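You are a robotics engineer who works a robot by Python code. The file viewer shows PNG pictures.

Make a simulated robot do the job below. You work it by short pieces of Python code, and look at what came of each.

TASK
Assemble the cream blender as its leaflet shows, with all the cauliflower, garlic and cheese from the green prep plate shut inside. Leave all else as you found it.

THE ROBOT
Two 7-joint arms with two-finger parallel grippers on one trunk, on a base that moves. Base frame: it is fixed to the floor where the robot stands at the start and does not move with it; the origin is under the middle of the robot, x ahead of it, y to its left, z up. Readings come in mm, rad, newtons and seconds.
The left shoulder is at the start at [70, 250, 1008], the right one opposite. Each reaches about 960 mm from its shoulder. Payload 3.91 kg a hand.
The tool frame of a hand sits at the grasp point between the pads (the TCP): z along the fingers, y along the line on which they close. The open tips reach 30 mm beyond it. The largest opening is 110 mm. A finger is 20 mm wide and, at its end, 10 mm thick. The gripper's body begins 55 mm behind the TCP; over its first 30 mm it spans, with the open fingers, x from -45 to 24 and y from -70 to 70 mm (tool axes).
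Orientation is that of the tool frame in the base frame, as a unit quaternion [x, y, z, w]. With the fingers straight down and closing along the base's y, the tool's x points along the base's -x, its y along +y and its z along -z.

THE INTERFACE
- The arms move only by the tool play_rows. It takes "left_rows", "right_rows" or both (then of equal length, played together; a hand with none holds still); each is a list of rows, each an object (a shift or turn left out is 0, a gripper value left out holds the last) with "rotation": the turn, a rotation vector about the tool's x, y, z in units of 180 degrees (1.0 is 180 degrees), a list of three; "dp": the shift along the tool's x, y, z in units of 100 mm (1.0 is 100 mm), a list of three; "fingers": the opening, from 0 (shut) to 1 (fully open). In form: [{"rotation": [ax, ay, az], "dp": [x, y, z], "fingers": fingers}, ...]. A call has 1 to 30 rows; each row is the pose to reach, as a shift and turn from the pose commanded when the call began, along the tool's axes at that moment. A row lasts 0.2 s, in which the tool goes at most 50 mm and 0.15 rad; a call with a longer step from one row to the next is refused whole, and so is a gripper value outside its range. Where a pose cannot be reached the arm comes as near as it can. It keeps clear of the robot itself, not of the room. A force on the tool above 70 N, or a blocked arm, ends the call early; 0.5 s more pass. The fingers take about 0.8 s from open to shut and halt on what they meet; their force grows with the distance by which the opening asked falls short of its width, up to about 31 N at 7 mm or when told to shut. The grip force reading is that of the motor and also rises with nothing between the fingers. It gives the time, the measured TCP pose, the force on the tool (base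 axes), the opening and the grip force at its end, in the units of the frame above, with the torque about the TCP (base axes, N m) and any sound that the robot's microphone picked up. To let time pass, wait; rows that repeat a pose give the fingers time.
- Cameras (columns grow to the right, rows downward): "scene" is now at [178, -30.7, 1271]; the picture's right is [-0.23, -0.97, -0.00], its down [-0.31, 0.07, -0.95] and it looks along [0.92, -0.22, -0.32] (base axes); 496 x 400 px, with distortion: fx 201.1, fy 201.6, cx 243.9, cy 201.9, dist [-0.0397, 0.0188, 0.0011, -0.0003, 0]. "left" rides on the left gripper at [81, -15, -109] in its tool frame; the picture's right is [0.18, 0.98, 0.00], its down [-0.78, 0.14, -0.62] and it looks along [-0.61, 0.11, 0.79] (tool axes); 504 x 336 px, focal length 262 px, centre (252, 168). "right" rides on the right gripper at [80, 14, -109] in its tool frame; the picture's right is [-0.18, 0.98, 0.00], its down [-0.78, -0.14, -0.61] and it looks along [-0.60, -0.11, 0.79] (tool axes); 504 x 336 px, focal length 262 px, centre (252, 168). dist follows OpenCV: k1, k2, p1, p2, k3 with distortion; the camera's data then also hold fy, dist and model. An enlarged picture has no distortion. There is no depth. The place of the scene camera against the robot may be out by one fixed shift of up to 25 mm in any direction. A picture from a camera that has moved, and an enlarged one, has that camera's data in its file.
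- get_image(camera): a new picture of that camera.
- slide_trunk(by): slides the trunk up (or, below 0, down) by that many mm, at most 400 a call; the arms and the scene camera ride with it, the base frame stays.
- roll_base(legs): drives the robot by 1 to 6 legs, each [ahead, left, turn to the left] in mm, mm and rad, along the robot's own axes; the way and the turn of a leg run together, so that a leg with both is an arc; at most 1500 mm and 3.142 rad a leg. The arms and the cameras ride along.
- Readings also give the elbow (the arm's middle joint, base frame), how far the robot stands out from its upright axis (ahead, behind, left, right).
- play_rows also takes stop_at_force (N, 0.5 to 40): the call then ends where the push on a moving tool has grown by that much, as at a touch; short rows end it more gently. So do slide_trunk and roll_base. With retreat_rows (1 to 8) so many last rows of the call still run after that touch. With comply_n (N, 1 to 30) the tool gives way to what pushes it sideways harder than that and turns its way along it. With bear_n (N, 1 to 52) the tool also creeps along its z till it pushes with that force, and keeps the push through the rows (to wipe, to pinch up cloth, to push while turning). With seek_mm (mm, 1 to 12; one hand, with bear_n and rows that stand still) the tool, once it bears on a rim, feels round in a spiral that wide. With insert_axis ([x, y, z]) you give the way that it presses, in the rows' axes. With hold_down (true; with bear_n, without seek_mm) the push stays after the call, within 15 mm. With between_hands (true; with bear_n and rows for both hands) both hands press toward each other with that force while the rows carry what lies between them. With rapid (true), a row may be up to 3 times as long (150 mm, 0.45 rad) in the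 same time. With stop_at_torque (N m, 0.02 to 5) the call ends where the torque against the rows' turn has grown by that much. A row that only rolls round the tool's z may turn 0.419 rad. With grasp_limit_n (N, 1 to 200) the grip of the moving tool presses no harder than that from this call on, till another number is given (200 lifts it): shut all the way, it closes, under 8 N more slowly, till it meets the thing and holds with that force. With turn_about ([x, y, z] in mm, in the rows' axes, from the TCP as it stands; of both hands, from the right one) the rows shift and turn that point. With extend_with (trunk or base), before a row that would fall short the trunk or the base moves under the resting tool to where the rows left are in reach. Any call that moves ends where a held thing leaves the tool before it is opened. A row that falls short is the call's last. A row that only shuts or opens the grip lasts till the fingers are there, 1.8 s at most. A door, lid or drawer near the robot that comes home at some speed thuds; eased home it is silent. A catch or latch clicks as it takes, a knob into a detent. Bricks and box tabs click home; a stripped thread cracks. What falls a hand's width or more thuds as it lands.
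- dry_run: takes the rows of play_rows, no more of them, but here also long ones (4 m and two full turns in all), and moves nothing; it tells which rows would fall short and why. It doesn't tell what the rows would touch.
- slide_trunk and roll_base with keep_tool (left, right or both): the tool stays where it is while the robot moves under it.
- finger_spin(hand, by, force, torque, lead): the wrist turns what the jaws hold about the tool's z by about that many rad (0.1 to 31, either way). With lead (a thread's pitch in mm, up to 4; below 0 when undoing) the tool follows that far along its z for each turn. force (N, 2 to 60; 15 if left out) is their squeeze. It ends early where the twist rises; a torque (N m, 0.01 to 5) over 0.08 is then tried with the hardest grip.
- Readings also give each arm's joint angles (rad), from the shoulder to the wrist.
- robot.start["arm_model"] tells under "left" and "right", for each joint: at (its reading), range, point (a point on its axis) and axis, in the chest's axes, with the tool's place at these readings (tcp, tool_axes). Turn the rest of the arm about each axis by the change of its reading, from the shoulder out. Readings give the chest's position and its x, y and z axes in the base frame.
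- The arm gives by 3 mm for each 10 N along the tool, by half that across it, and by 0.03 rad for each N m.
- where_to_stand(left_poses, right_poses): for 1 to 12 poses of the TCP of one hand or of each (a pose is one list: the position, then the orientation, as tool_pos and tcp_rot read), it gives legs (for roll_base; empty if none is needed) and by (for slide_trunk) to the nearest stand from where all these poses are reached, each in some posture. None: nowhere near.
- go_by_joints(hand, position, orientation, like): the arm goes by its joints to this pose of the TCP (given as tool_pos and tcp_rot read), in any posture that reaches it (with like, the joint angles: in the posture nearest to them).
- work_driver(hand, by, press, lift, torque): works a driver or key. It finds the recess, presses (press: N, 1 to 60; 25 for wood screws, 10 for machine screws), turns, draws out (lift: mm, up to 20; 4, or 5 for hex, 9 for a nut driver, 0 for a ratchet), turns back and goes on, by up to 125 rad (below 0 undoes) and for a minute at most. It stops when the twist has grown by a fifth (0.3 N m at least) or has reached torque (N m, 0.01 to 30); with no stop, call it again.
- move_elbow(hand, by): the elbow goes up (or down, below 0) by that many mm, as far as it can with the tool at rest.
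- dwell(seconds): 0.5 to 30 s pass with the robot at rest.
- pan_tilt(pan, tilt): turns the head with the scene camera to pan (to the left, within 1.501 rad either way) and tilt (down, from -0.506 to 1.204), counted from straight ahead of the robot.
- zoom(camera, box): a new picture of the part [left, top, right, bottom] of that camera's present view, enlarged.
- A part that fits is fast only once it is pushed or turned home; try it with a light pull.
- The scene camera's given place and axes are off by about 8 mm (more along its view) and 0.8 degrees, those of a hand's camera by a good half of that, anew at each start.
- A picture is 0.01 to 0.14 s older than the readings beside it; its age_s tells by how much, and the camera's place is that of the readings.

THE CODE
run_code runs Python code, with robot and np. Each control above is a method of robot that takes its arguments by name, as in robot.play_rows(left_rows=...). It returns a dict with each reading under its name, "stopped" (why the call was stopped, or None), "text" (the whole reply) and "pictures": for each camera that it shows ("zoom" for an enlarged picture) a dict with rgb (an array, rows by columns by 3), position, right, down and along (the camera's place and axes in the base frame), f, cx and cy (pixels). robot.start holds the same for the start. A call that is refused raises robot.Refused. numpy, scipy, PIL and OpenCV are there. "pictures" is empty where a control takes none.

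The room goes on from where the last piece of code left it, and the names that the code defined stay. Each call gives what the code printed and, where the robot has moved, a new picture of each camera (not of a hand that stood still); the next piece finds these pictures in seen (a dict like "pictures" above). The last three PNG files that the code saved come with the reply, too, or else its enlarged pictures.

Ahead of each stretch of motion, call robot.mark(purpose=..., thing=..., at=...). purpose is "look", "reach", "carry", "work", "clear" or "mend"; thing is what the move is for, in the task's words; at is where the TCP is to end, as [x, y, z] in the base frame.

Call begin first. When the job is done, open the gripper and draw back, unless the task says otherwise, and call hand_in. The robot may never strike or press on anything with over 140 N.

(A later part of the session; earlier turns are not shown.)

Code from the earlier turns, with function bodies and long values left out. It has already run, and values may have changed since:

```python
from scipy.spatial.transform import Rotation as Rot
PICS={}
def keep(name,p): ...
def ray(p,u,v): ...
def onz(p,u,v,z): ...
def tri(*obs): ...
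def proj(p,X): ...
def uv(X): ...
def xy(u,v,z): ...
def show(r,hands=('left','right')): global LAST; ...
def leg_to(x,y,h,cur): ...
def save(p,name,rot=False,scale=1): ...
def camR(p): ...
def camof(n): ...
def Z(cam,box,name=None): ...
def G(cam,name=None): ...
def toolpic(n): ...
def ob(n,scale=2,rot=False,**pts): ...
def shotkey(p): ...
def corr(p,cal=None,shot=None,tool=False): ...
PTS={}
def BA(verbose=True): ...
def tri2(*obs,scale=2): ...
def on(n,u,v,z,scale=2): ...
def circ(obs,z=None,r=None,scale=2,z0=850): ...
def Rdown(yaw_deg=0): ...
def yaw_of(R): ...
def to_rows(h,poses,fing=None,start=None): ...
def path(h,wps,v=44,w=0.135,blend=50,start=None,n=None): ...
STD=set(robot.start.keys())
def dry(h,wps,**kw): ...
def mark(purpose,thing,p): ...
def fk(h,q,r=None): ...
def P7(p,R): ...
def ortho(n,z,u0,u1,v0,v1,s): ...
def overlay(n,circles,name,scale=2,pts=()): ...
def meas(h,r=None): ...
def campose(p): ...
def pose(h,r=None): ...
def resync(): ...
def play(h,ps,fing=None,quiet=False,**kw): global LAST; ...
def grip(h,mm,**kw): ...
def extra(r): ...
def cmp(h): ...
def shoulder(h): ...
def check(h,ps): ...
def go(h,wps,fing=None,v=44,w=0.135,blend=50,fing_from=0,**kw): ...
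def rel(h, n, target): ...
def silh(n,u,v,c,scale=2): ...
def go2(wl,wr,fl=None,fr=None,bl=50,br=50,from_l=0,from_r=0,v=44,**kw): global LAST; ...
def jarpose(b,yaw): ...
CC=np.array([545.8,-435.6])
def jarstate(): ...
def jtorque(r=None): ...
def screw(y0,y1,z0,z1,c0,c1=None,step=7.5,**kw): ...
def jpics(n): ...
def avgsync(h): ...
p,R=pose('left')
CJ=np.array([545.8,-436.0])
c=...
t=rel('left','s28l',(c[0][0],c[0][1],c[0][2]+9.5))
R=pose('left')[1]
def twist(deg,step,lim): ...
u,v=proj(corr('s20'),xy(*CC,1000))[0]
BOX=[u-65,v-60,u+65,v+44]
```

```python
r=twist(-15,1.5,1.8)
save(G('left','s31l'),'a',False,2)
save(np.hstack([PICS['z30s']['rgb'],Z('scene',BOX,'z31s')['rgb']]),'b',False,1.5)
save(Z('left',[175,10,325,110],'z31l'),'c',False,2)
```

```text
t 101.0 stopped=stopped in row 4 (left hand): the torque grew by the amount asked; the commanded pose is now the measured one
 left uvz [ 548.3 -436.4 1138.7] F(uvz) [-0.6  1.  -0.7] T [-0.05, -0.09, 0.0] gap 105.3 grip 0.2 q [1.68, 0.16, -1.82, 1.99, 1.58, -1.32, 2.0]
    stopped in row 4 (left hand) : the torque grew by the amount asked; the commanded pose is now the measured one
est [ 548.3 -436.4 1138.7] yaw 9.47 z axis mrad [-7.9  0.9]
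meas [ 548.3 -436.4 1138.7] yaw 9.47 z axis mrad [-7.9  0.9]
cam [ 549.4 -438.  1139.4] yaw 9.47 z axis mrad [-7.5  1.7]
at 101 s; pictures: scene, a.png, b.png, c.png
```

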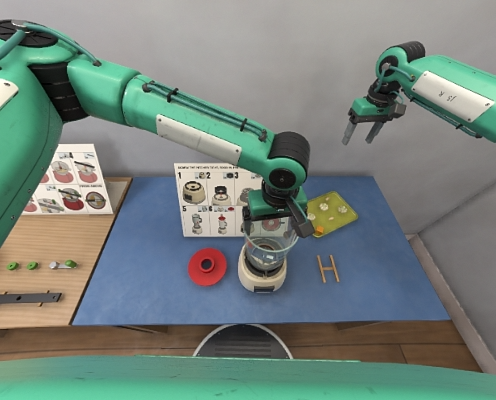

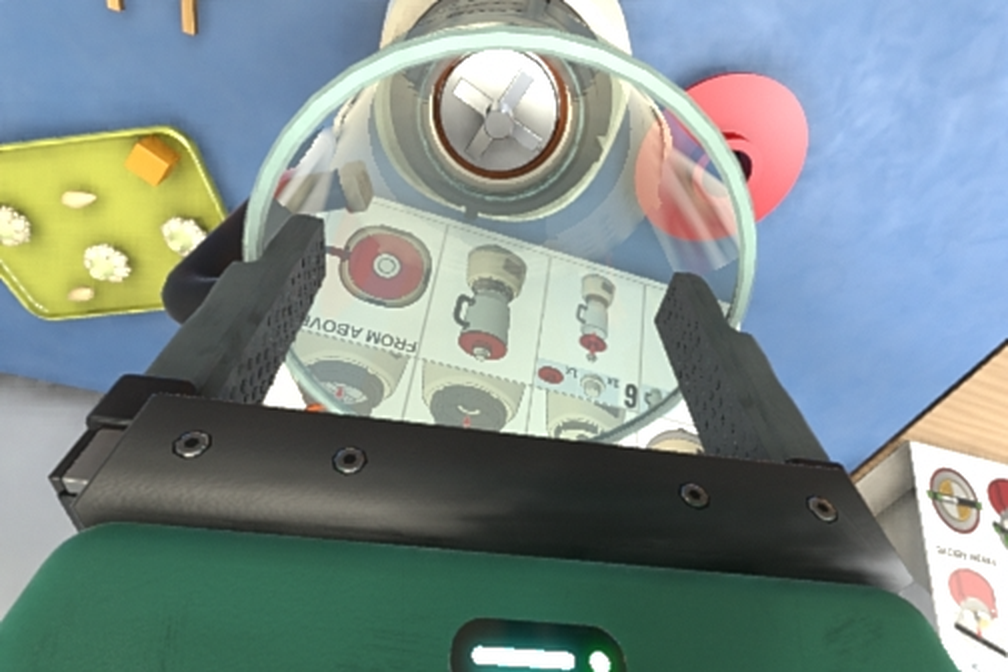

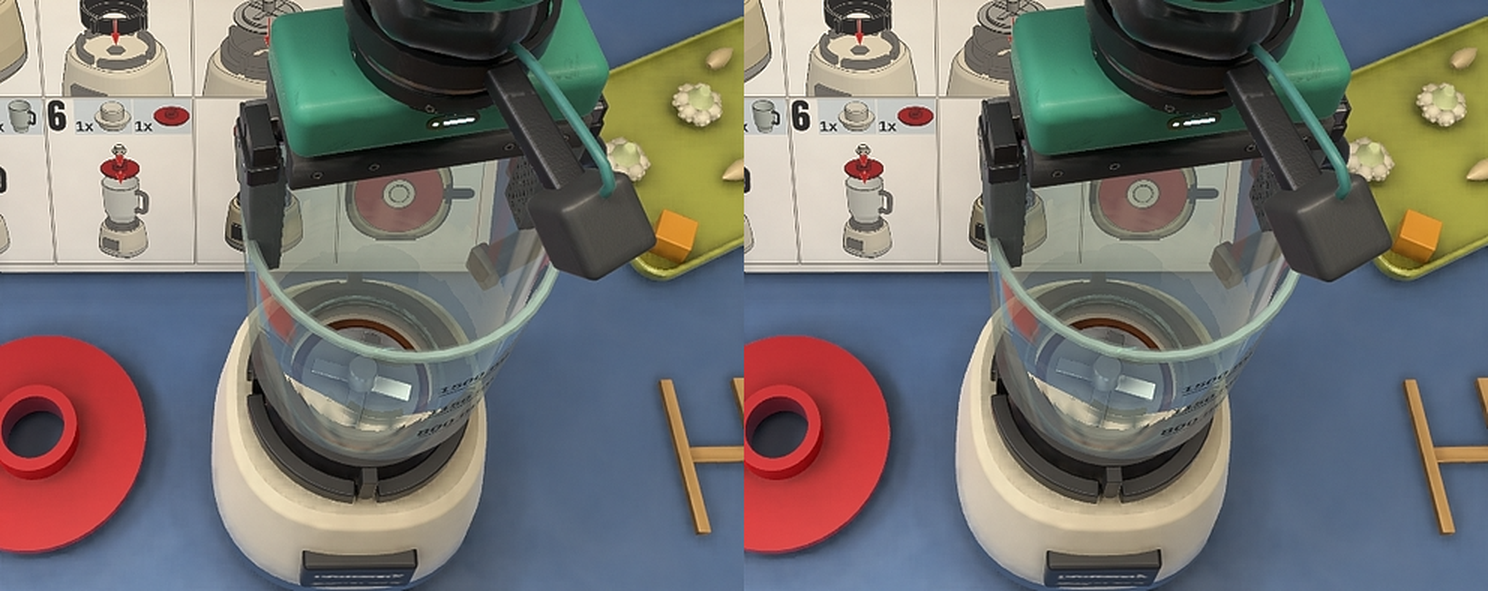

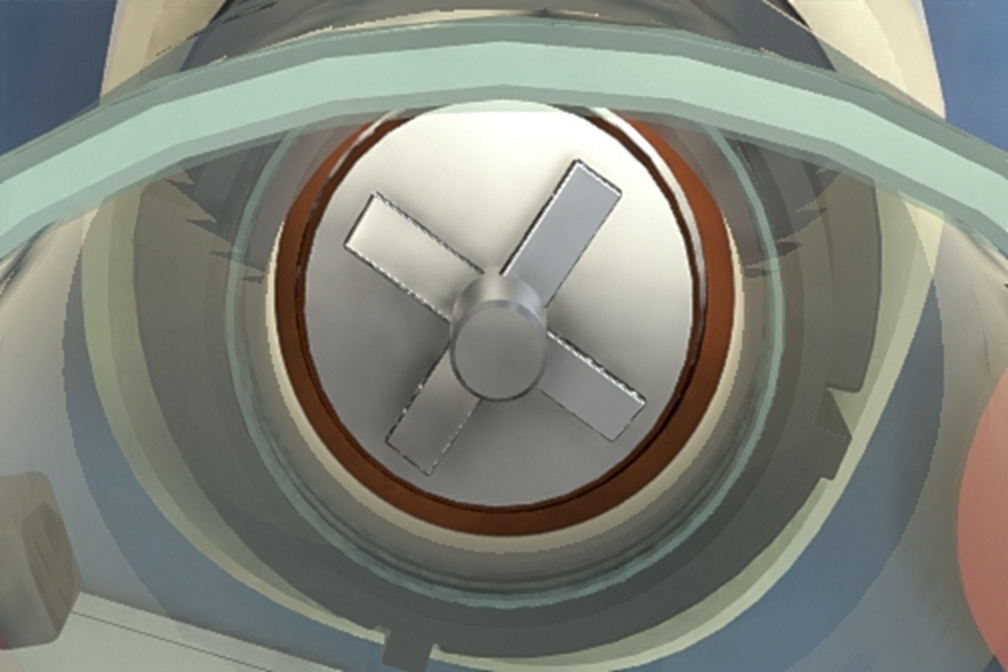

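```python
mark('clear','pitcher',(548,-436,1185))
grip('left',80)
resync();p,R=pose('left')
ch=np.mean([uv(PTS[n]) for n in ('cbl','cbr','cfl','cfr')],0);print(ch)
mark('reach','cheese (right hand) and lid (left hand)',(ch[0],ch[1],842))
r=go2([((p[0],p[1],1200),R),((555,-225,1195),None),((553,-228,920),Rdown(0))],
      [((730,-700,1030),None),((ch[0],ch[1],925),Rdown(-24))],bl=[25,50],fr=45)
cmp('right')
save(Z('right',[110,10,410,210],'z32r'),'a',False,2)
save(ortho('z32r',812,660,940,-900,-580,0.33),'b')
save(Z('left',[160,25,340,145],'z32l'),'c',False,2)
```

```text
t 101.8 stopped=None
 left uvz [ 548.6 -435.8 1139.7] F(uvz) [-0.3  0.7 -0.8] T [0.0, 0.03, 0.01] gap 80.2 grip 0.1 q [1.68, 0.16, -1.82, 1.99, 1.58, -1.32, 1.98]
    left_mean force : [-0.25, 0.16, 0.43]
    right_mean force : [0.17, -0.1, 0.07]
[ 708.4 -683.3  826.9]
  rows 14 wrist dist 351..454 
  rows 14 wrist dist 548..619 
t 105.1 stopped=None
 left uvz [ 551.3 -227.   915.9] F(uvz) [-0.2 -0.   0. ] T [0.01, 0.01, -0.01] gap 80.2 grip 0.0 q [1.32, 0.63, -2.1, 2.02, 1.03, -1.08, 1.6]
 right uvz [ 710.3 -682.7  925.4] F(uvz) [ 0.3  0.5 -0.5] T [0.03, -0.01, 0.01] gap 44.5 grip 0.1 q [1.0, 0.86, -1.47, 1.61, -1.97, 1.26, -1.93]
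est [ 709.3 -683.   925.2] yaw -23.98 z axis mrad [ 1.9 -0.8]
meas [ 710.3 -682.7  925.4] yaw -23.95 z axis mrad [ 5.5 -2.4]
cam [ 711.2 -683.   926.1] yaw -24.01 z axis mrad [ 6.2 -2.7]
at 105 s; pictures: scene, right, left, a.png, b.png, c.png
```

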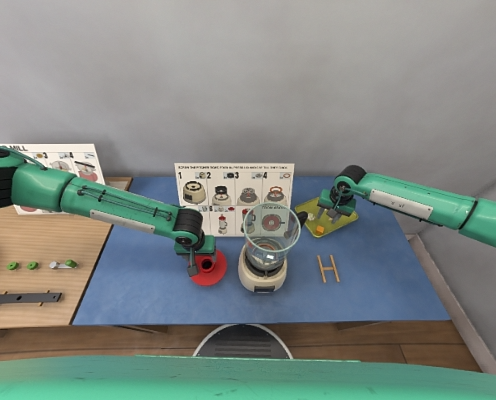

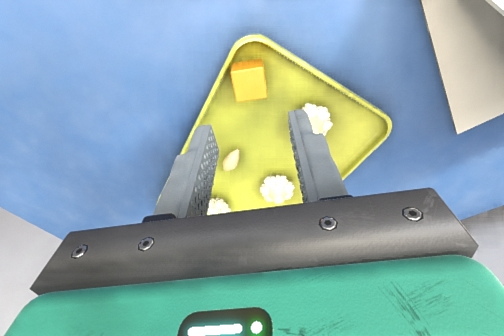

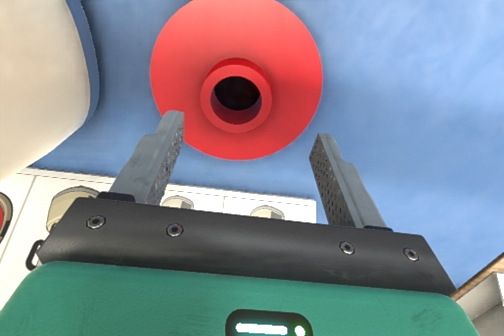

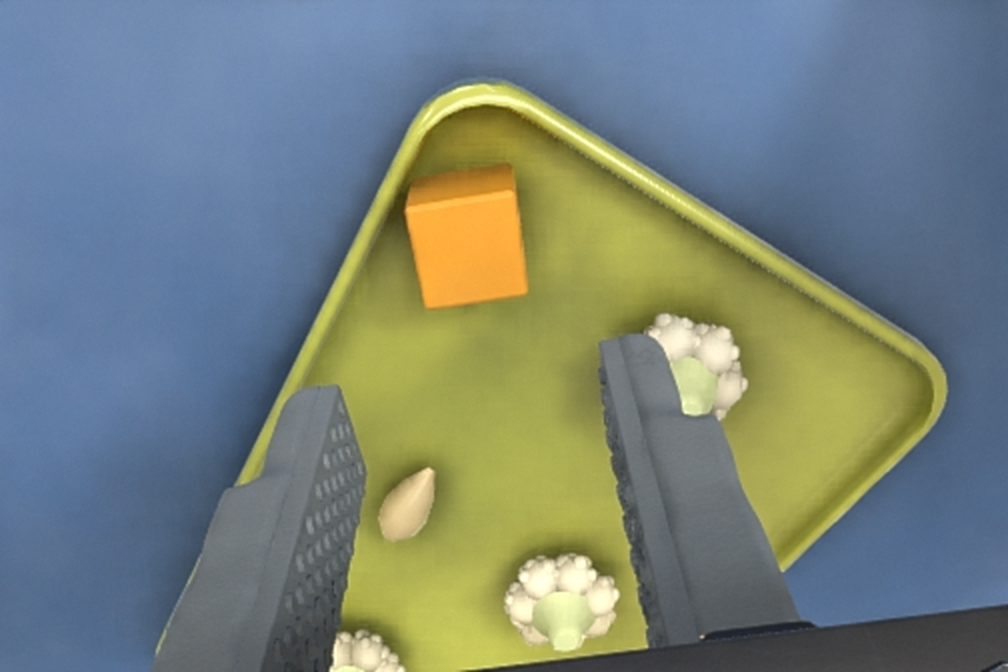

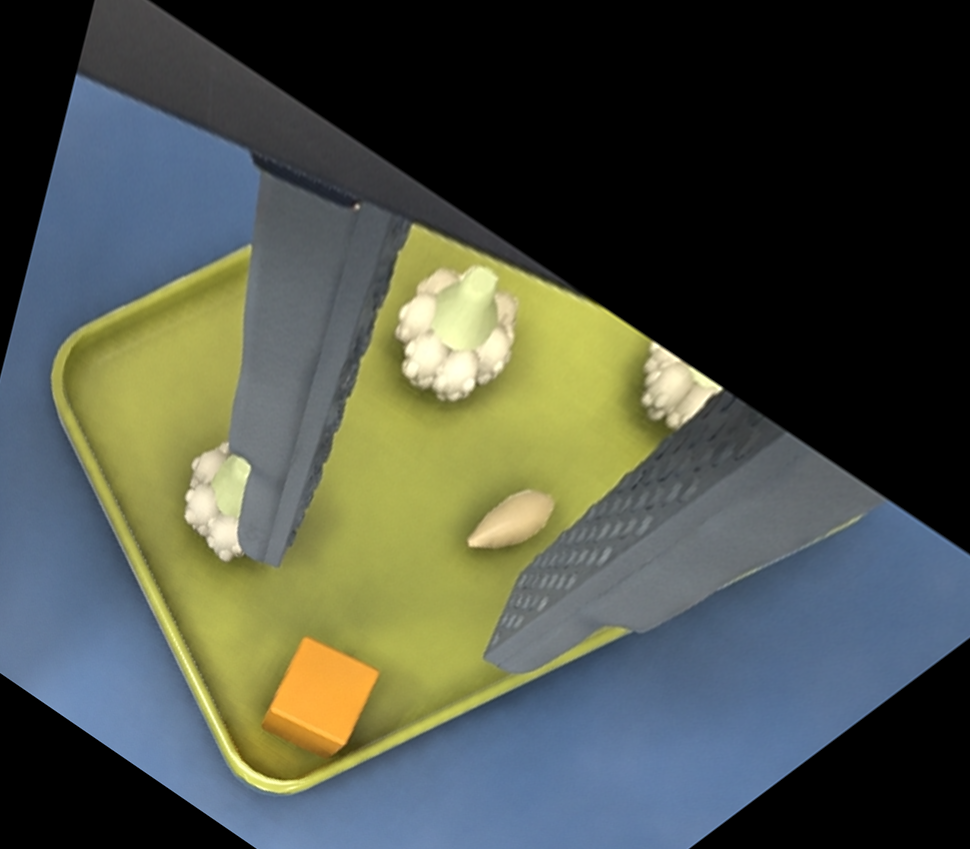

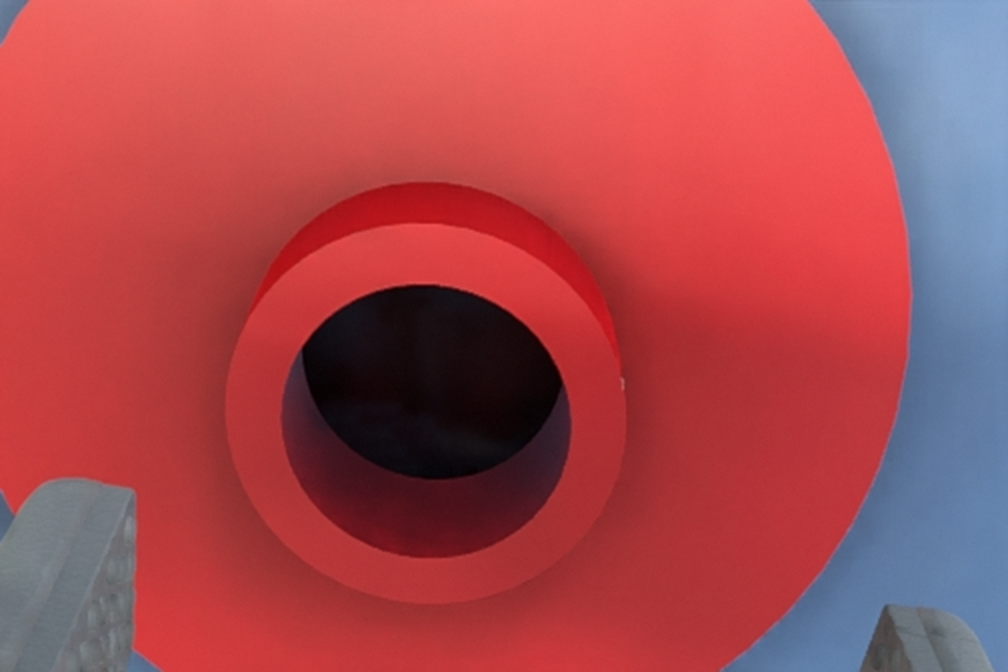

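```python
print('cheese',[on('z32r',*q,827) for q in [(405,208),(517,188),(528,293),(425,309)]])
print('G1 tip',tri2(('z32r',431,467),('z2s_plate',527,447),('z2l_plate',349,272),('z2r_plate',1008-527,672-313)))
print('G1 c',tri2(('z32r',407,508),('z2s_plate',580,447),('z2l_plate',298,288)))
print('G1 end',tri2(('z32r',389,540),('z2s_plate',621,454),('z2l_plate',258,295)))
print('G2 c',tri2(('z2s_plate',519,225),('z2l_plate',373,554),('z18r',83,244),('z20r',280,184)))
print('G2 tip',tri2(('z18r',55,271),('z20r',256,206),('z2l_plate',337,574)))
print('G2 end',tri2(('z18r',106,223),('z20r',299,166),('z2l_plate',401,537)))
print('C2 head',tri2(('z32r',562,600),('z18r',149,113),('z2l_plate',415,457),('z2s_plate',467,285)),uv(PTS['C2']))
print('C1 head',tri2(('z2l_plate',598,349),('z2s_plate',281,325),('z2r_plate',1008-281,672-307)),uv(PTS['C1']))
print('C3 head',tri2(('z2l_plate',130,394),('z2s_plate',759,403),('z20r',161,49)),uv(PTS['C3']))
print('rim',tri2(('z32r',940,385),('z2s_plate',66,172),('z18r',480,85)))
save(np.hstack([ortho(n,814,680,920,-880,-600,0.4) for n in ('z18r_food','z2r_plate')]),'b')
```

```text
cheese [array([ 690.8, -689.7,  827. ]), array([ 701.7, -665.9,  827. ]), array([ 724.3, -677.3,  827. ]), array([ 713.4, -700.7,  827. ])]
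G1 tip (array([ 761.4, -733.8,  811. ]), [1.0, 0.3, 0.6, 0.5])
G1 c (array([ 768.2, -749. ,  813. ]), [0.3, 0.2, 0.4])
G1 end (array([ 777.1, -765.1,  808. ]), [1.0, 0.4, 0.6])
G2 c (array([ 877. , -757.9,  811.7]), [0.5, 0.5, 0.7, 1.3])
G2 tip (array([ 887.4, -771.4,  812.6]), [0.4, 1.0, 0.9])
G2 end (array([ 869.1, -747.4,  809.9]), [0.7, 1.2, 0.7])
C2 head (array([ 824.7, -726.7,  818.9]), [0.9, 0.5, 0.2, 0.4]) [ 826.  -726.8  835.2]
C1 head (array([ 771.9, -659.4,  818.9]), [0.3, 0.2, 0.3]) [ 772.8 -658.8  835.4]
C3 head (array([ 813.6, -808.2,  818.8]), [0.2, 0.6, 0.7]) [ 813.2 -808.2  835.7]
rim (array([ 821.5, -598.2,  811.5]), [2.2, 1.6, 0.7])
at 105 s; pictures: b.png
```

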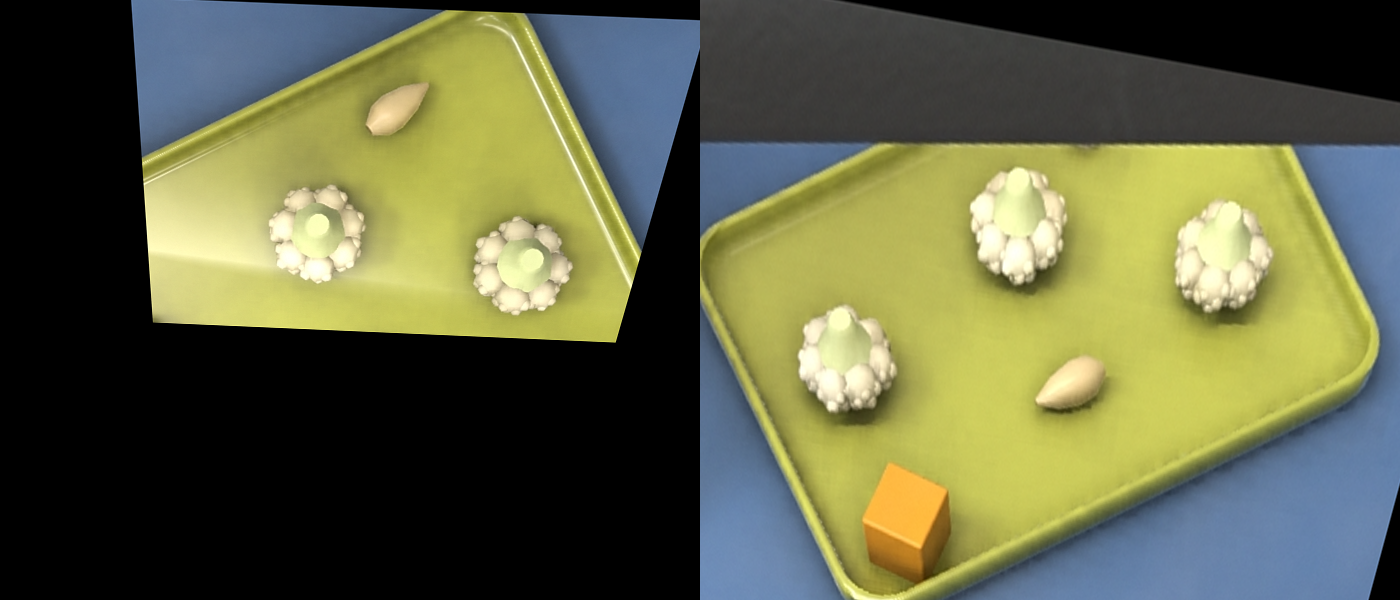

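```python
FOOD={'cheese':((707.5,-683.4,844.5),-25,42,25),'C1':((772.3,-659.1,839),-25,56,37),'C2':((825.5,-726.7,839),-25,56,37),'C3':((813.4,-808.2,839),-35,56,37),'G1':((769,-750,835.5),-64,36,15),'G2':((876.5,-757,835.5),-53,36,15)}
NAME={'c':'cheese','C':'cauliflower','G':'garlic'}
for k,(p,y,o,w) in FOOD.items(): print(k,check('right',[(np.array(p)+[0,0,40],Rdown(y)),(np.array(p),Rdown(y))]))
JT=np.array([546.5,-436.5])
def pick(k):
    p,y,o,w=FOOD[k];p=np.array(p);avgsync('right')
    mark('reach',NAME[k[0]],p)
    z=pose('right')[0][2]
    r=go('right',[(p+[0,0,min(25,(z-p[2])*.6)],Rdown(y)),(p,Rdown(y))],v=25,blend=5,fing=o)
    r=grip('right',0,grasp_limit_n=9)
    return abs(r['right_finger_gap']-w)<6
def drop(k,off=(0,0)):
    p,y,o,w=FOOD[k];p=np.array(p);J=JT+off
    mark('carry',NAME[k[0]],(*J,1087))
    r=go('right',[(p+[0,0,70],Rdown(y)),((660,-630,1140),None),((J[0]+6,J[1]-10,1215),Rdown(-15)),((*J,1087),Rdown(-15))],blend=[35,60,45])
    return abs(r['right_finger_gap']-w)<6 and not r['stopped']
def release(k):
    mark('clear',NAME[k[0]],pose('right')[0]);return grip('right',FOOD[k][2])
def approach(k):
    p,y,o,w=FOOD[k];p=np.array(p);q,R=pose('right')
    mark('reach',NAME[k[0]],p)
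    return go('right',[((q[0],q[1],1205),R),((680,-640,1150),None),(p+[0,0,110],Rdown(y)),(p+[0,0,45],Rdown(y))],blend=[40,60,30],fing=o)
if pick('cheese'):
    save(G('right'),'a')
    if drop('cheese',(0,15)):
        release('cheese')
```

```text
rows 2 wrist dist 584..606 
cheese True
  rows 2 wrist dist 640..661 
C1 True
  rows 2 wrist dist 694..713 
C2 True
  rows 2 wrist dist 701..719 
C3 True
  rows 2 wrist dist 651..671 
G1 True
  rows 2 wrist dist 746..764 
G2 True
  rows 5 wrist dist 570..606 
t 106.4 stopped=None
 right uvz [ 703.4 -683.2  844.7] F(uvz) [-1.8  0.6 -0.1] T [-0.01, 0.02, -0.02] gap 41.4 grip 0.1 q [0.9, 0.79, -1.5, 1.46, -2.02, 1.13, -1.95]
t 108.2 stopped=None
 right uvz [ 703.7 -683.2  844.9] F(uvz) [0.4 0.8 0.9] T [0.03, -0.02, 0.0] gap 25.0 grip 8.2 q [0.9, 0.78, -1.5, 1.46, -2.01, 1.13, -1.96]
    left_mean force : [-0.05, -0.01, -0.11]
    right_mean force : [-0.16, 0.04, 0.45]
  rows 16 wrist dist 387..593 
t 112.0 stopped=None
 right uvz [ 546.8 -422.5 1085.1] F(uvz) [-0.1  0.  -0.3] T [-0.02, -0.01, -0.03] gap 25.0 grip 8.1 q [1.25, 0.48, -1.57, 2.16, -1.89, 1.6, -1.22]
t 112.6 stopped=None
 right uvz [ 547.4 -421.8 1085.2] F(uvz) [-0.3  0.2  0. ] T [0.0, -0.01, 0.0] gap 41.7 grip 0.0 q [1.25, 0.48, -1.57, 2.16, -1.89, 1.6, -1.22]
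    left_mean force : [0.02, 0.04, 0.03]
    right_mean force : [0.15, 0.1, 0.32]
at 113 s; pictures: scene, right, a.png
```

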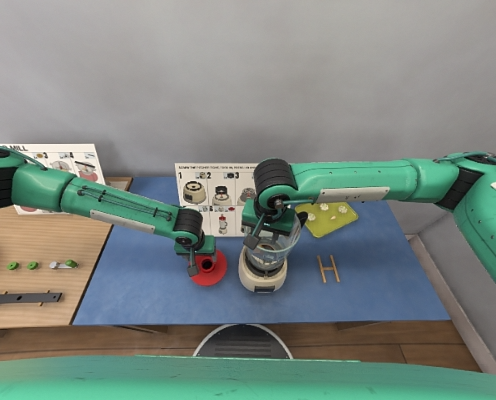

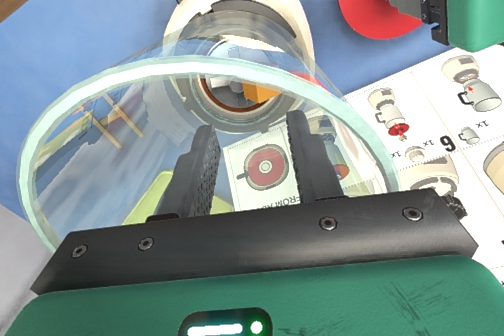

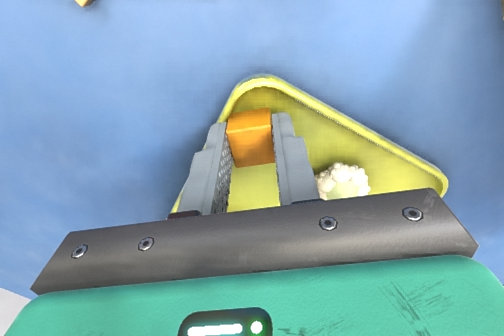

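```python
def pick(k,**kw):
    p,y,o,w=FOOD[k];p=np.array(p)
    mark('reach',NAME[k[0]],p)
    r=go('right',[(p+[0,0,25],Rdown(y)),(p,Rdown(y))],v=22,blend=5,fing=o,**kw)
    r=grip('right',0,grasp_limit_n=9)
    return abs(r['right_finger_gap']-w)<6
def extra(r):
    for k in r:
        if k not in STD and 'joints allow' not in k and 'mean force' not in k and not k.startswith('stopped in'): print('   ',k,':',r[k])
approach('C1');a=G('right')['rgb']
ok=pick('C1');b=G('right')['rgb'];save(np.hstack([a,b]),'a')
if ok and drop('C1',(0,-10)): release('C1')
```

```text
rows 16 wrist dist 387..638 
t 116.9 stopped=None
 right uvz [ 774.  -658.   884.9] F(uvz) [-0.3  0.1  0.4] T [-0.01, 0.0, 0.02] gap 55.9 grip 0.0 q [1.04, 0.67, -1.53, 1.31, -1.92, 1.19, -2.02]
  rows 4 wrist dist 641..660 
t 118.1 stopped=None
 right uvz [ 772.7 -659.1  839.1] F(uvz) [ 0.6 -0.1 -0.1] T [0.02, 0.0, 0.03] gap 55.9 grip 0.0 q [0.99, 0.62, -1.54, 1.21, -1.93, 1.12, -2.05]
t 119.9 stopped=None
 right uvz [ 772.4 -659.   839.6] F(uvz) [-0.  -0.1  0.5] T [0.01, 0.0, 0.02] gap 37.0 grip 5.6 q [0.99, 0.62, -1.54, 1.21, -1.92, 1.12, -2.06]
  rows 16 wrist dist 374..649 
t 123.9 stopped=None
 right uvz [ 545.1 -445.1 1091.2] F(uvz) [ 0.6  0.6 -0.9] T [-0.01, 0.01, 0.01] gap 37.0 grip 5.9 q [1.25, 0.54, -1.55, 2.2, -1.89, 1.62, -1.24]
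t 124.5 stopped=None
 right uvz [ 545.4 -445.  1091.7] F(uvz) [1.  0.8 0.4] T [-0.01, 0.06, 0.02] gap 56.0 grip 0.0 q [1.25, 0.54, -1.55, 2.2, -1.88, 1.62, -1.24]
    heard : thud
at 125 s; pictures: scene, right, a.png
```

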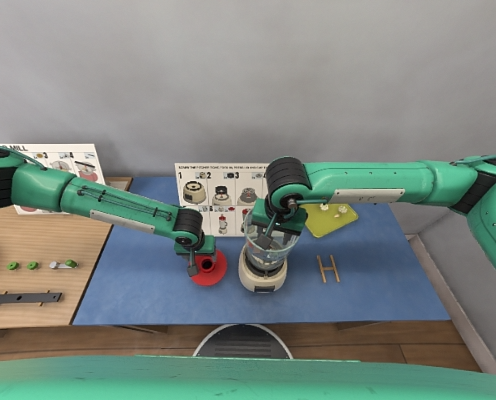

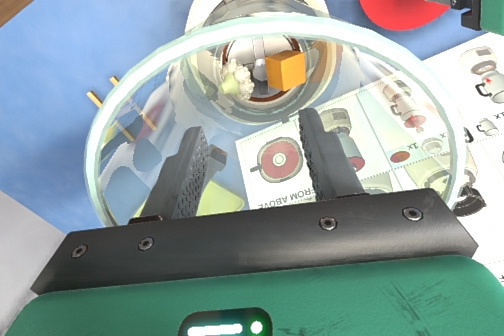

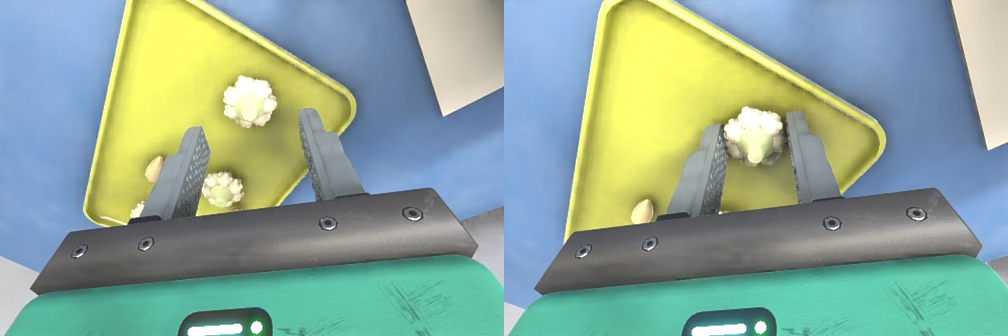

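```python
def drop(k,off=(0,0)):
    p,y,o,w=FOOD[k];p=np.array(p);J=JT+off
    mark('carry',NAME[k[0]],(*J,1084))
    r=go('right',[(p+[0,0,70],Rdown(y)),((660,-635,1140),None),((J[0]+6,J[1]-10,1215),Rdown(-20)),((*J,1084),Rdown(-20))],blend=[35,60,45])
    return abs(r['right_finger_gap']-w)<6 and not r['stopped']
approach('C2');a=G('right')['rgb']
ok=pick('C2');b=G('right')['rgb'];save(np.hstack([a,b]),'a')
if ok and drop('C2',(8,0)): release('C2')
```

```text
rows 17 wrist dist 375..692 
t 128.4 stopped=None
 right uvz [ 823.3 -727.   883.4] F(uvz) [0.5 0.8 0.1] T [-0.01, -0.04, 0.04] gap 56.0 grip 0.2 q [1.06, 0.64, -1.49, 1.05, -1.83, 1.17, -2.27]
  rows 4 wrist dist 694..712 
t 129.7 stopped=None
 right uvz [ 826.8 -726.1  837. ] F(uvz) [ 0.2 -0.6  0.3] T [0.02, 0.01, 0.0] gap 56.0 grip 0.1 q [1.01, 0.57, -1.49, 0.9, -1.82, 1.1, -2.34]
t 131.5 stopped=None
 right uvz [ 826.4 -727.1  837.6] F(uvz) [-0.4  0.3  1.4] T [-0.01, 0.02, 0.01] gap 37.2 grip 5.6 q [1.01, 0.56, -1.49, 0.89, -1.82, 1.1, -2.35]
  rows 18 wrist dist 387..704 
t 135.8 stopped=None
 right uvz [ 554.2 -437.3 1081.2] F(uvz) [-0.4 -0.   0.3] T [0.0, 0.0, 0.02] gap 37.2 grip 5.9 q [1.24, 0.52, -1.56, 2.16, -1.9, 1.6, -1.17]
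t 136.3 stopped=None
 right uvz [ 554.3 -437.  1081.4] F(uvz) [-0.6 -0.1 -0.2] T [0.01, 0.04, -0.01] gap 55.9 grip 0.1 q [1.24, 0.52, -1.56, 2.16, -1.9, 1.6, -1.17]
at 136 s; pictures: scene, right, a.png
```

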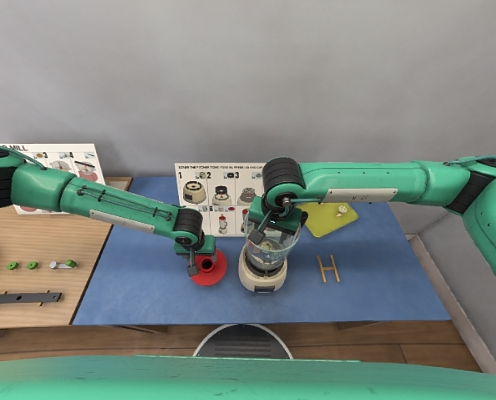

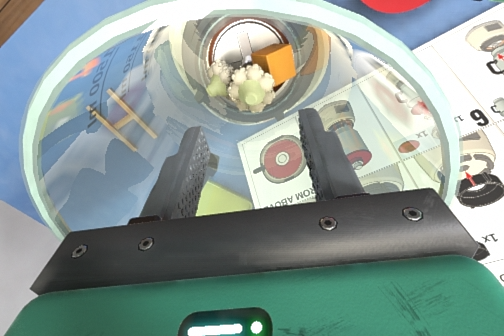

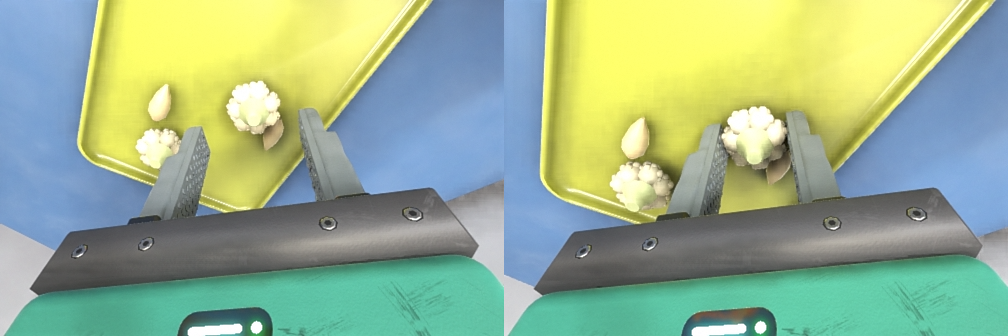

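```python
u,v=proj(corr('s20'),xy(800,-740,810))[0]
Z('scene',[u-42,v-33,u+42,v+33],'z35s')
overlay('z35s',[],'a',pts=[(769,-750,811),(876.5,-757,811),(813.2,-808.2,835.7),(821.5,-598.2,811.5)])
save(np.hstack([ortho(n,812,660,940,-900,-580,0.6) for n in ('z35s','z2s_plate')]),'b')
```

```text
at 136 s; pictures: a.png, b.png
```

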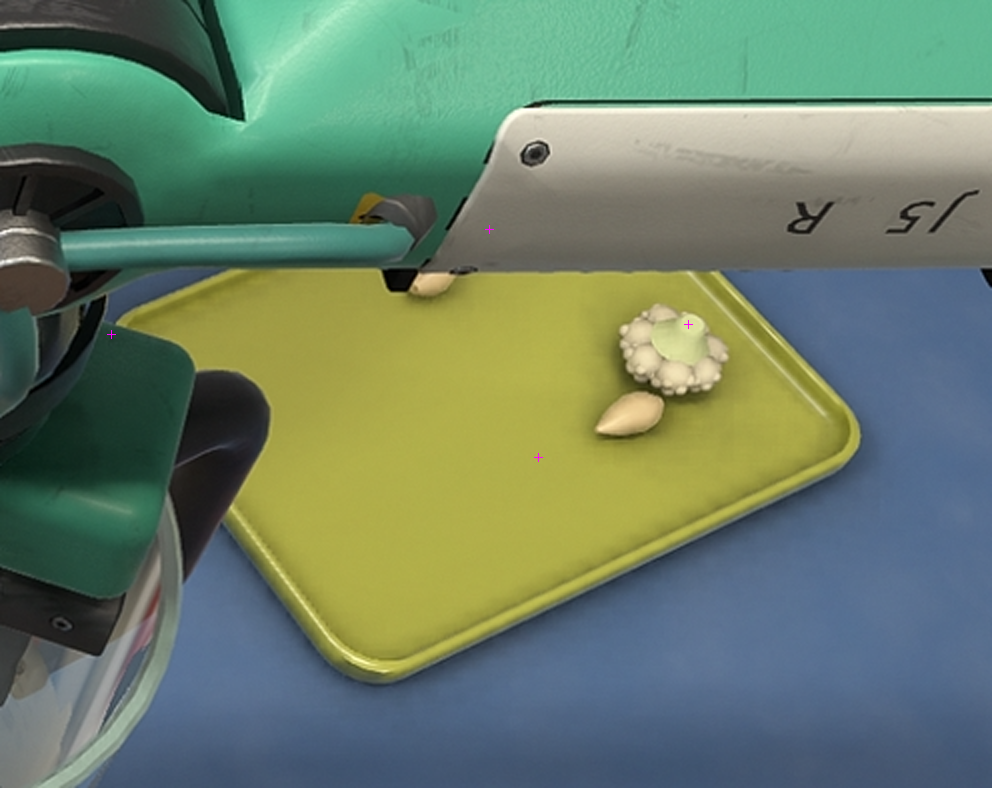

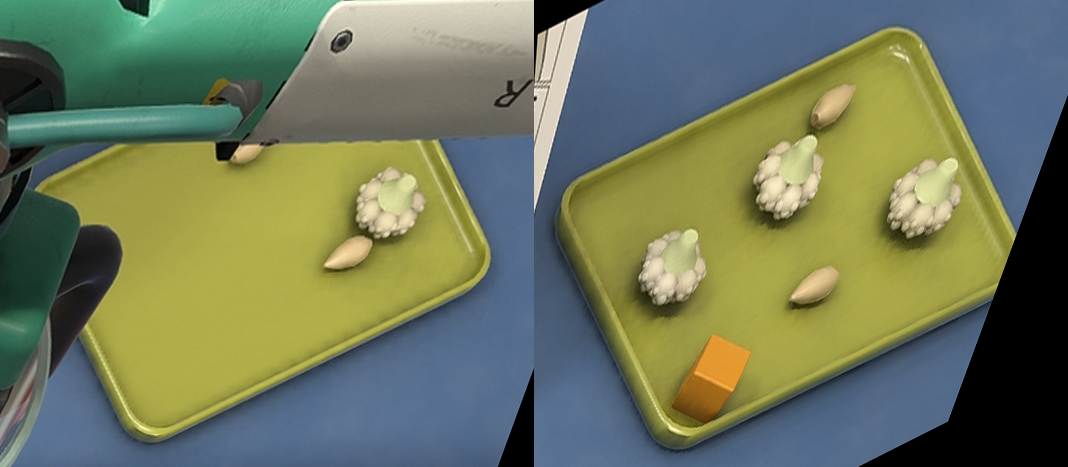

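```python
approach('C3')
G('right','s36r');overlay('s36r',[(813.4,-808.2,819,19)],'a',pts=[(813.2,-808.2,835.7)])
save(ortho('s36r',812,660,940,-900,-580,0.4),'b')
```

```text
rows 18 wrist dist 386..699 
t 140.4 stopped=None
 right uvz [ 813.6 -810.   882. ] F(uvz) [0.4 0.  0. ] T [0.03, 0.01, 0.02] gap 55.9 grip 0.0 q [1.03, 0.74, -1.45, 1.0, -1.78, 1.15, -2.26]
at 140 s; pictures: scene, right, a.png, b.png
```

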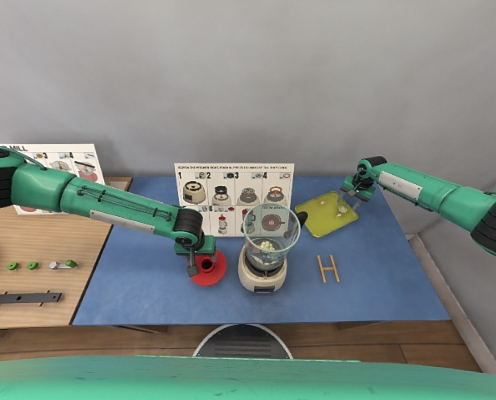

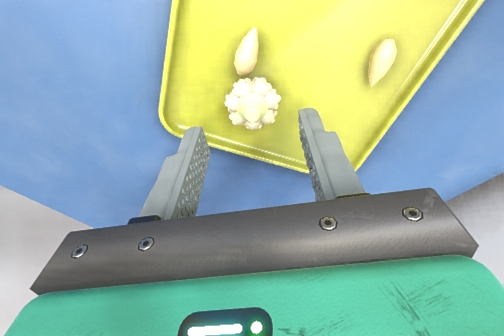

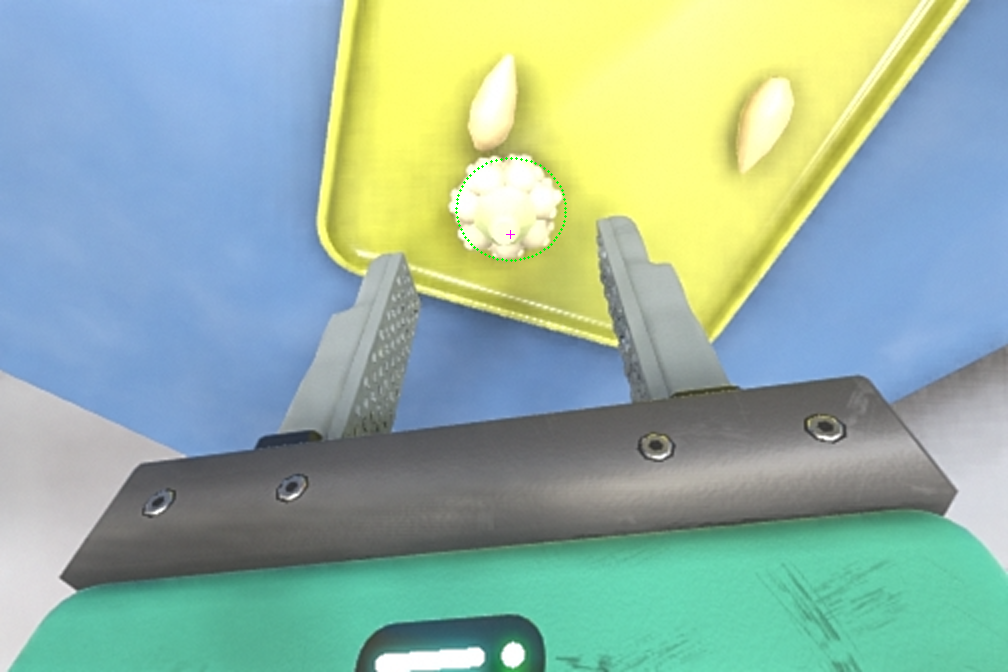

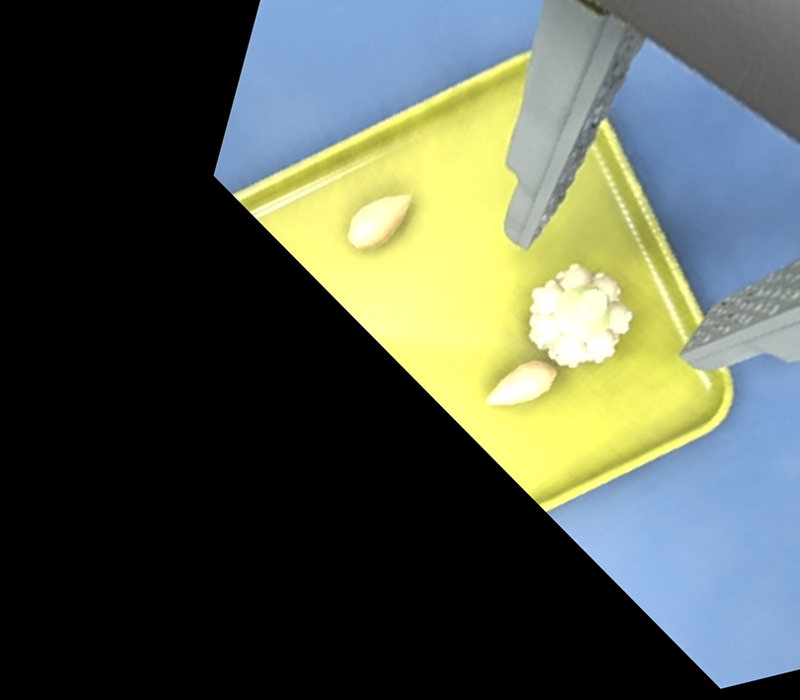

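```python
def garlic(n,tip,end):
    a=on(n,*tip,811);b=on(n,*end,811);c=a*.42+b*.58;d=b-a;ang=(np.degrees(np.arctan2(d[1],d[0]))+135)%180-135
    print(c,ang,np.linalg.norm(d));return c,ang
c1,a1=garlic('s36r',(510,55),(483,150));c2,a2=garlic('s36r',(742,172),(783,77))
FOOD['C3']=((812.5,-809.8,839.5),-35,54,37)
FOOD['G1']=((c1[0],c1[1],835.5),a1,36,15);FOOD['G2']=((c2[0],c2[1],835.5),a2,36,15)
ok=pick('C3');save(G('right'),'a')
if ok and drop('C3',(-10,0)):
    release('C3');save(G('right'),'b')
    approach('G1');Z('right',[160,40,340,160],'z37r');overlay('z37r',[],'c',pts=[c1])
```

```text
[ 787.3 -790.2  811. ] -62.6572003999878 30.09757033862466
[ 851.4 -729.7  811. ] -53.55003241957331 30.363419587905742
  rows 4 wrist dist 702..718 
t 141.4 stopped=None
 right uvz [ 814.  -808.2  839.6] F(uvz) [ 0.   0.3 -0.2] T [0.03, 0.01, -0.01] gap 53.1 grip 0.1 q [0.99, 0.67, -1.45, 0.87, -1.77, 1.09, -2.32]
t 142.8 stopped=None
 right uvz [ 813.  -810.9  840.4] F(uvz) [ 0.4  0.2 -0.5] T [0.01, 0.0, -0.02] gap 37.6 grip 5.7 q [0.99, 0.67, -1.45, 0.87, -1.77, 1.09, -2.33]
  rows 19 wrist dist 370..709 
t 147.2 stopped=None
 right uvz [ 536.  -438.4 1085.7] F(uvz) [ 0.2  0.4 -0.3] T [0.03, 0.01, 0.0] gap 37.5 grip 5.3 q [1.23, 0.52, -1.56, 2.22, -1.91, 1.62, -1.12]
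t 148.3 stopped=None
 right uvz [ 535.6 -438.  1086. ] F(uvz) [-0.5 -0.2  0. ] T [0.0, -0.04, 0.0] gap 54.3 grip 0.1 q [1.23, 0.52, -1.56, 2.21, -1.9, 1.62, -1.12]
  rows 17 wrist dist 371..675 
t 152.8 stopped=None
 right uvz [ 787.2 -789.9  880.3] F(uvz) [-0.7  1.   0.1] T [0.01, 0.0, 0.01] gap 36.9 grip 0.0 q [1.0, 0.79, -1.43, 1.14, -1.84, 1.16, -1.67]
at 153 s; pictures: scene, right, a.png, b.png, c.png
```

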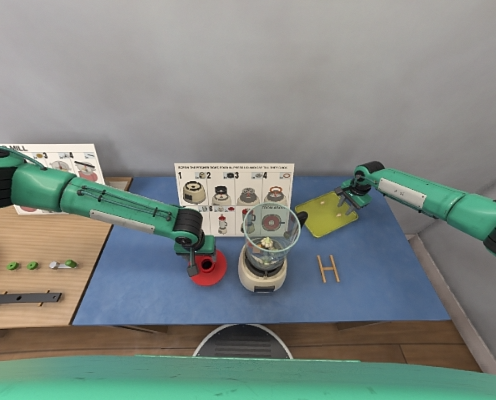

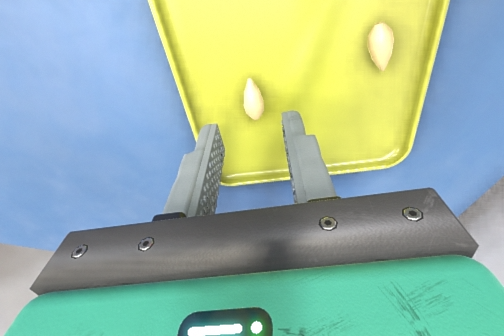

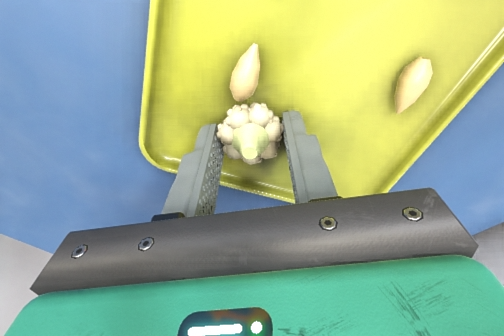

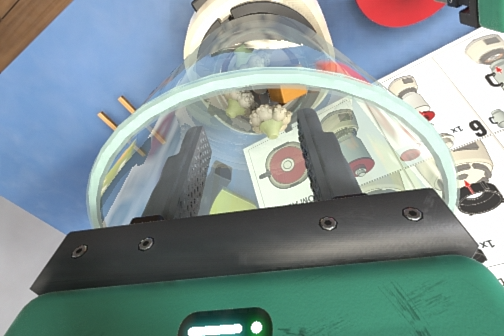

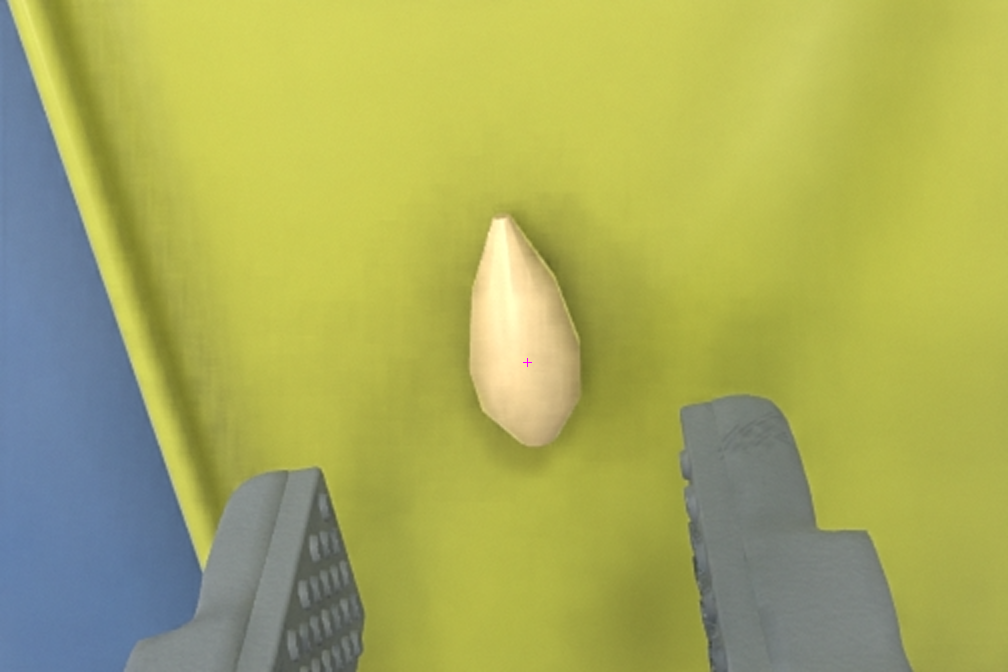

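```python
G('right','s37r');c2,a2=garlic('s37r',(383*2,70*2),(381*2,23*2));FOOD['G2']=((c2[0],c2[1],835.5),a2,36,15)
ok=pick('G1');save(G('right'),'a')
if ok and drop('G1',(-5,-12)):
    release('G1');save(G('right'),'b')
    approach('G2');Z('right',[160,40,340,160],'z38r');overlay('z38r',[],'c',pts=[c2])
```

```text
[ 851.  -728.5  811. ] -53.735014319844026 28.91688830389149
  rows 4 wrist dist 677..695 
t 154.1 stopped=None
 right uvz [ 787.3 -788.3  835.6] F(uvz) [0.3 0.3 0.1] T [-0.01, -0.01, -0.02] gap 36.9 grip 0.0 q [0.95, 0.72, -1.44, 1.02, -1.84, 1.09, -1.72]
t 156.0 stopped=None
 right uvz [ 787.  -789.8  837.4] F(uvz) [-1.1  1.   0.1] T [-0.02, 0.01, 0.0] gap 14.1 grip 8.0 q [0.95, 0.72, -1.44, 1.02, -1.83, 1.09, -1.73]
  rows 18 wrist dist 369..684 
t 160.8 stopped=None
 right uvz [ 541.1 -448.  1080.3] F(uvz) [-0.2 -0.1 -0.4] T [0.01, 0.0, 0.02] gap 14.1 grip 8.3 q [1.22, 0.55, -1.56, 2.21, -1.92, 1.61, -1.15]
t 161.3 stopped=None
 right uvz [ 541.1 -447.8 1080.5] F(uvz) [ 0.2 -0.1  0.4] T [0.01, 0.02, 0.04] gap 36.1 grip 0.1 q [1.22, 0.55, -1.56, 2.21, -1.92, 1.61, -1.16]
  rows 17 wrist dist 369..716 
t 165.9 stopped=None
 right uvz [ 849.1 -728.7  883.2] F(uvz) [-0.2 -0.5 -1.1] T [-0.02, 0.01, 0.04] gap 36.1 grip 0.1 q [1.06, 0.58, -1.44, 0.91, -1.82, 1.19, -1.86]
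at 166 s; pictures: scene, right, a.png, b.png, c.png
```

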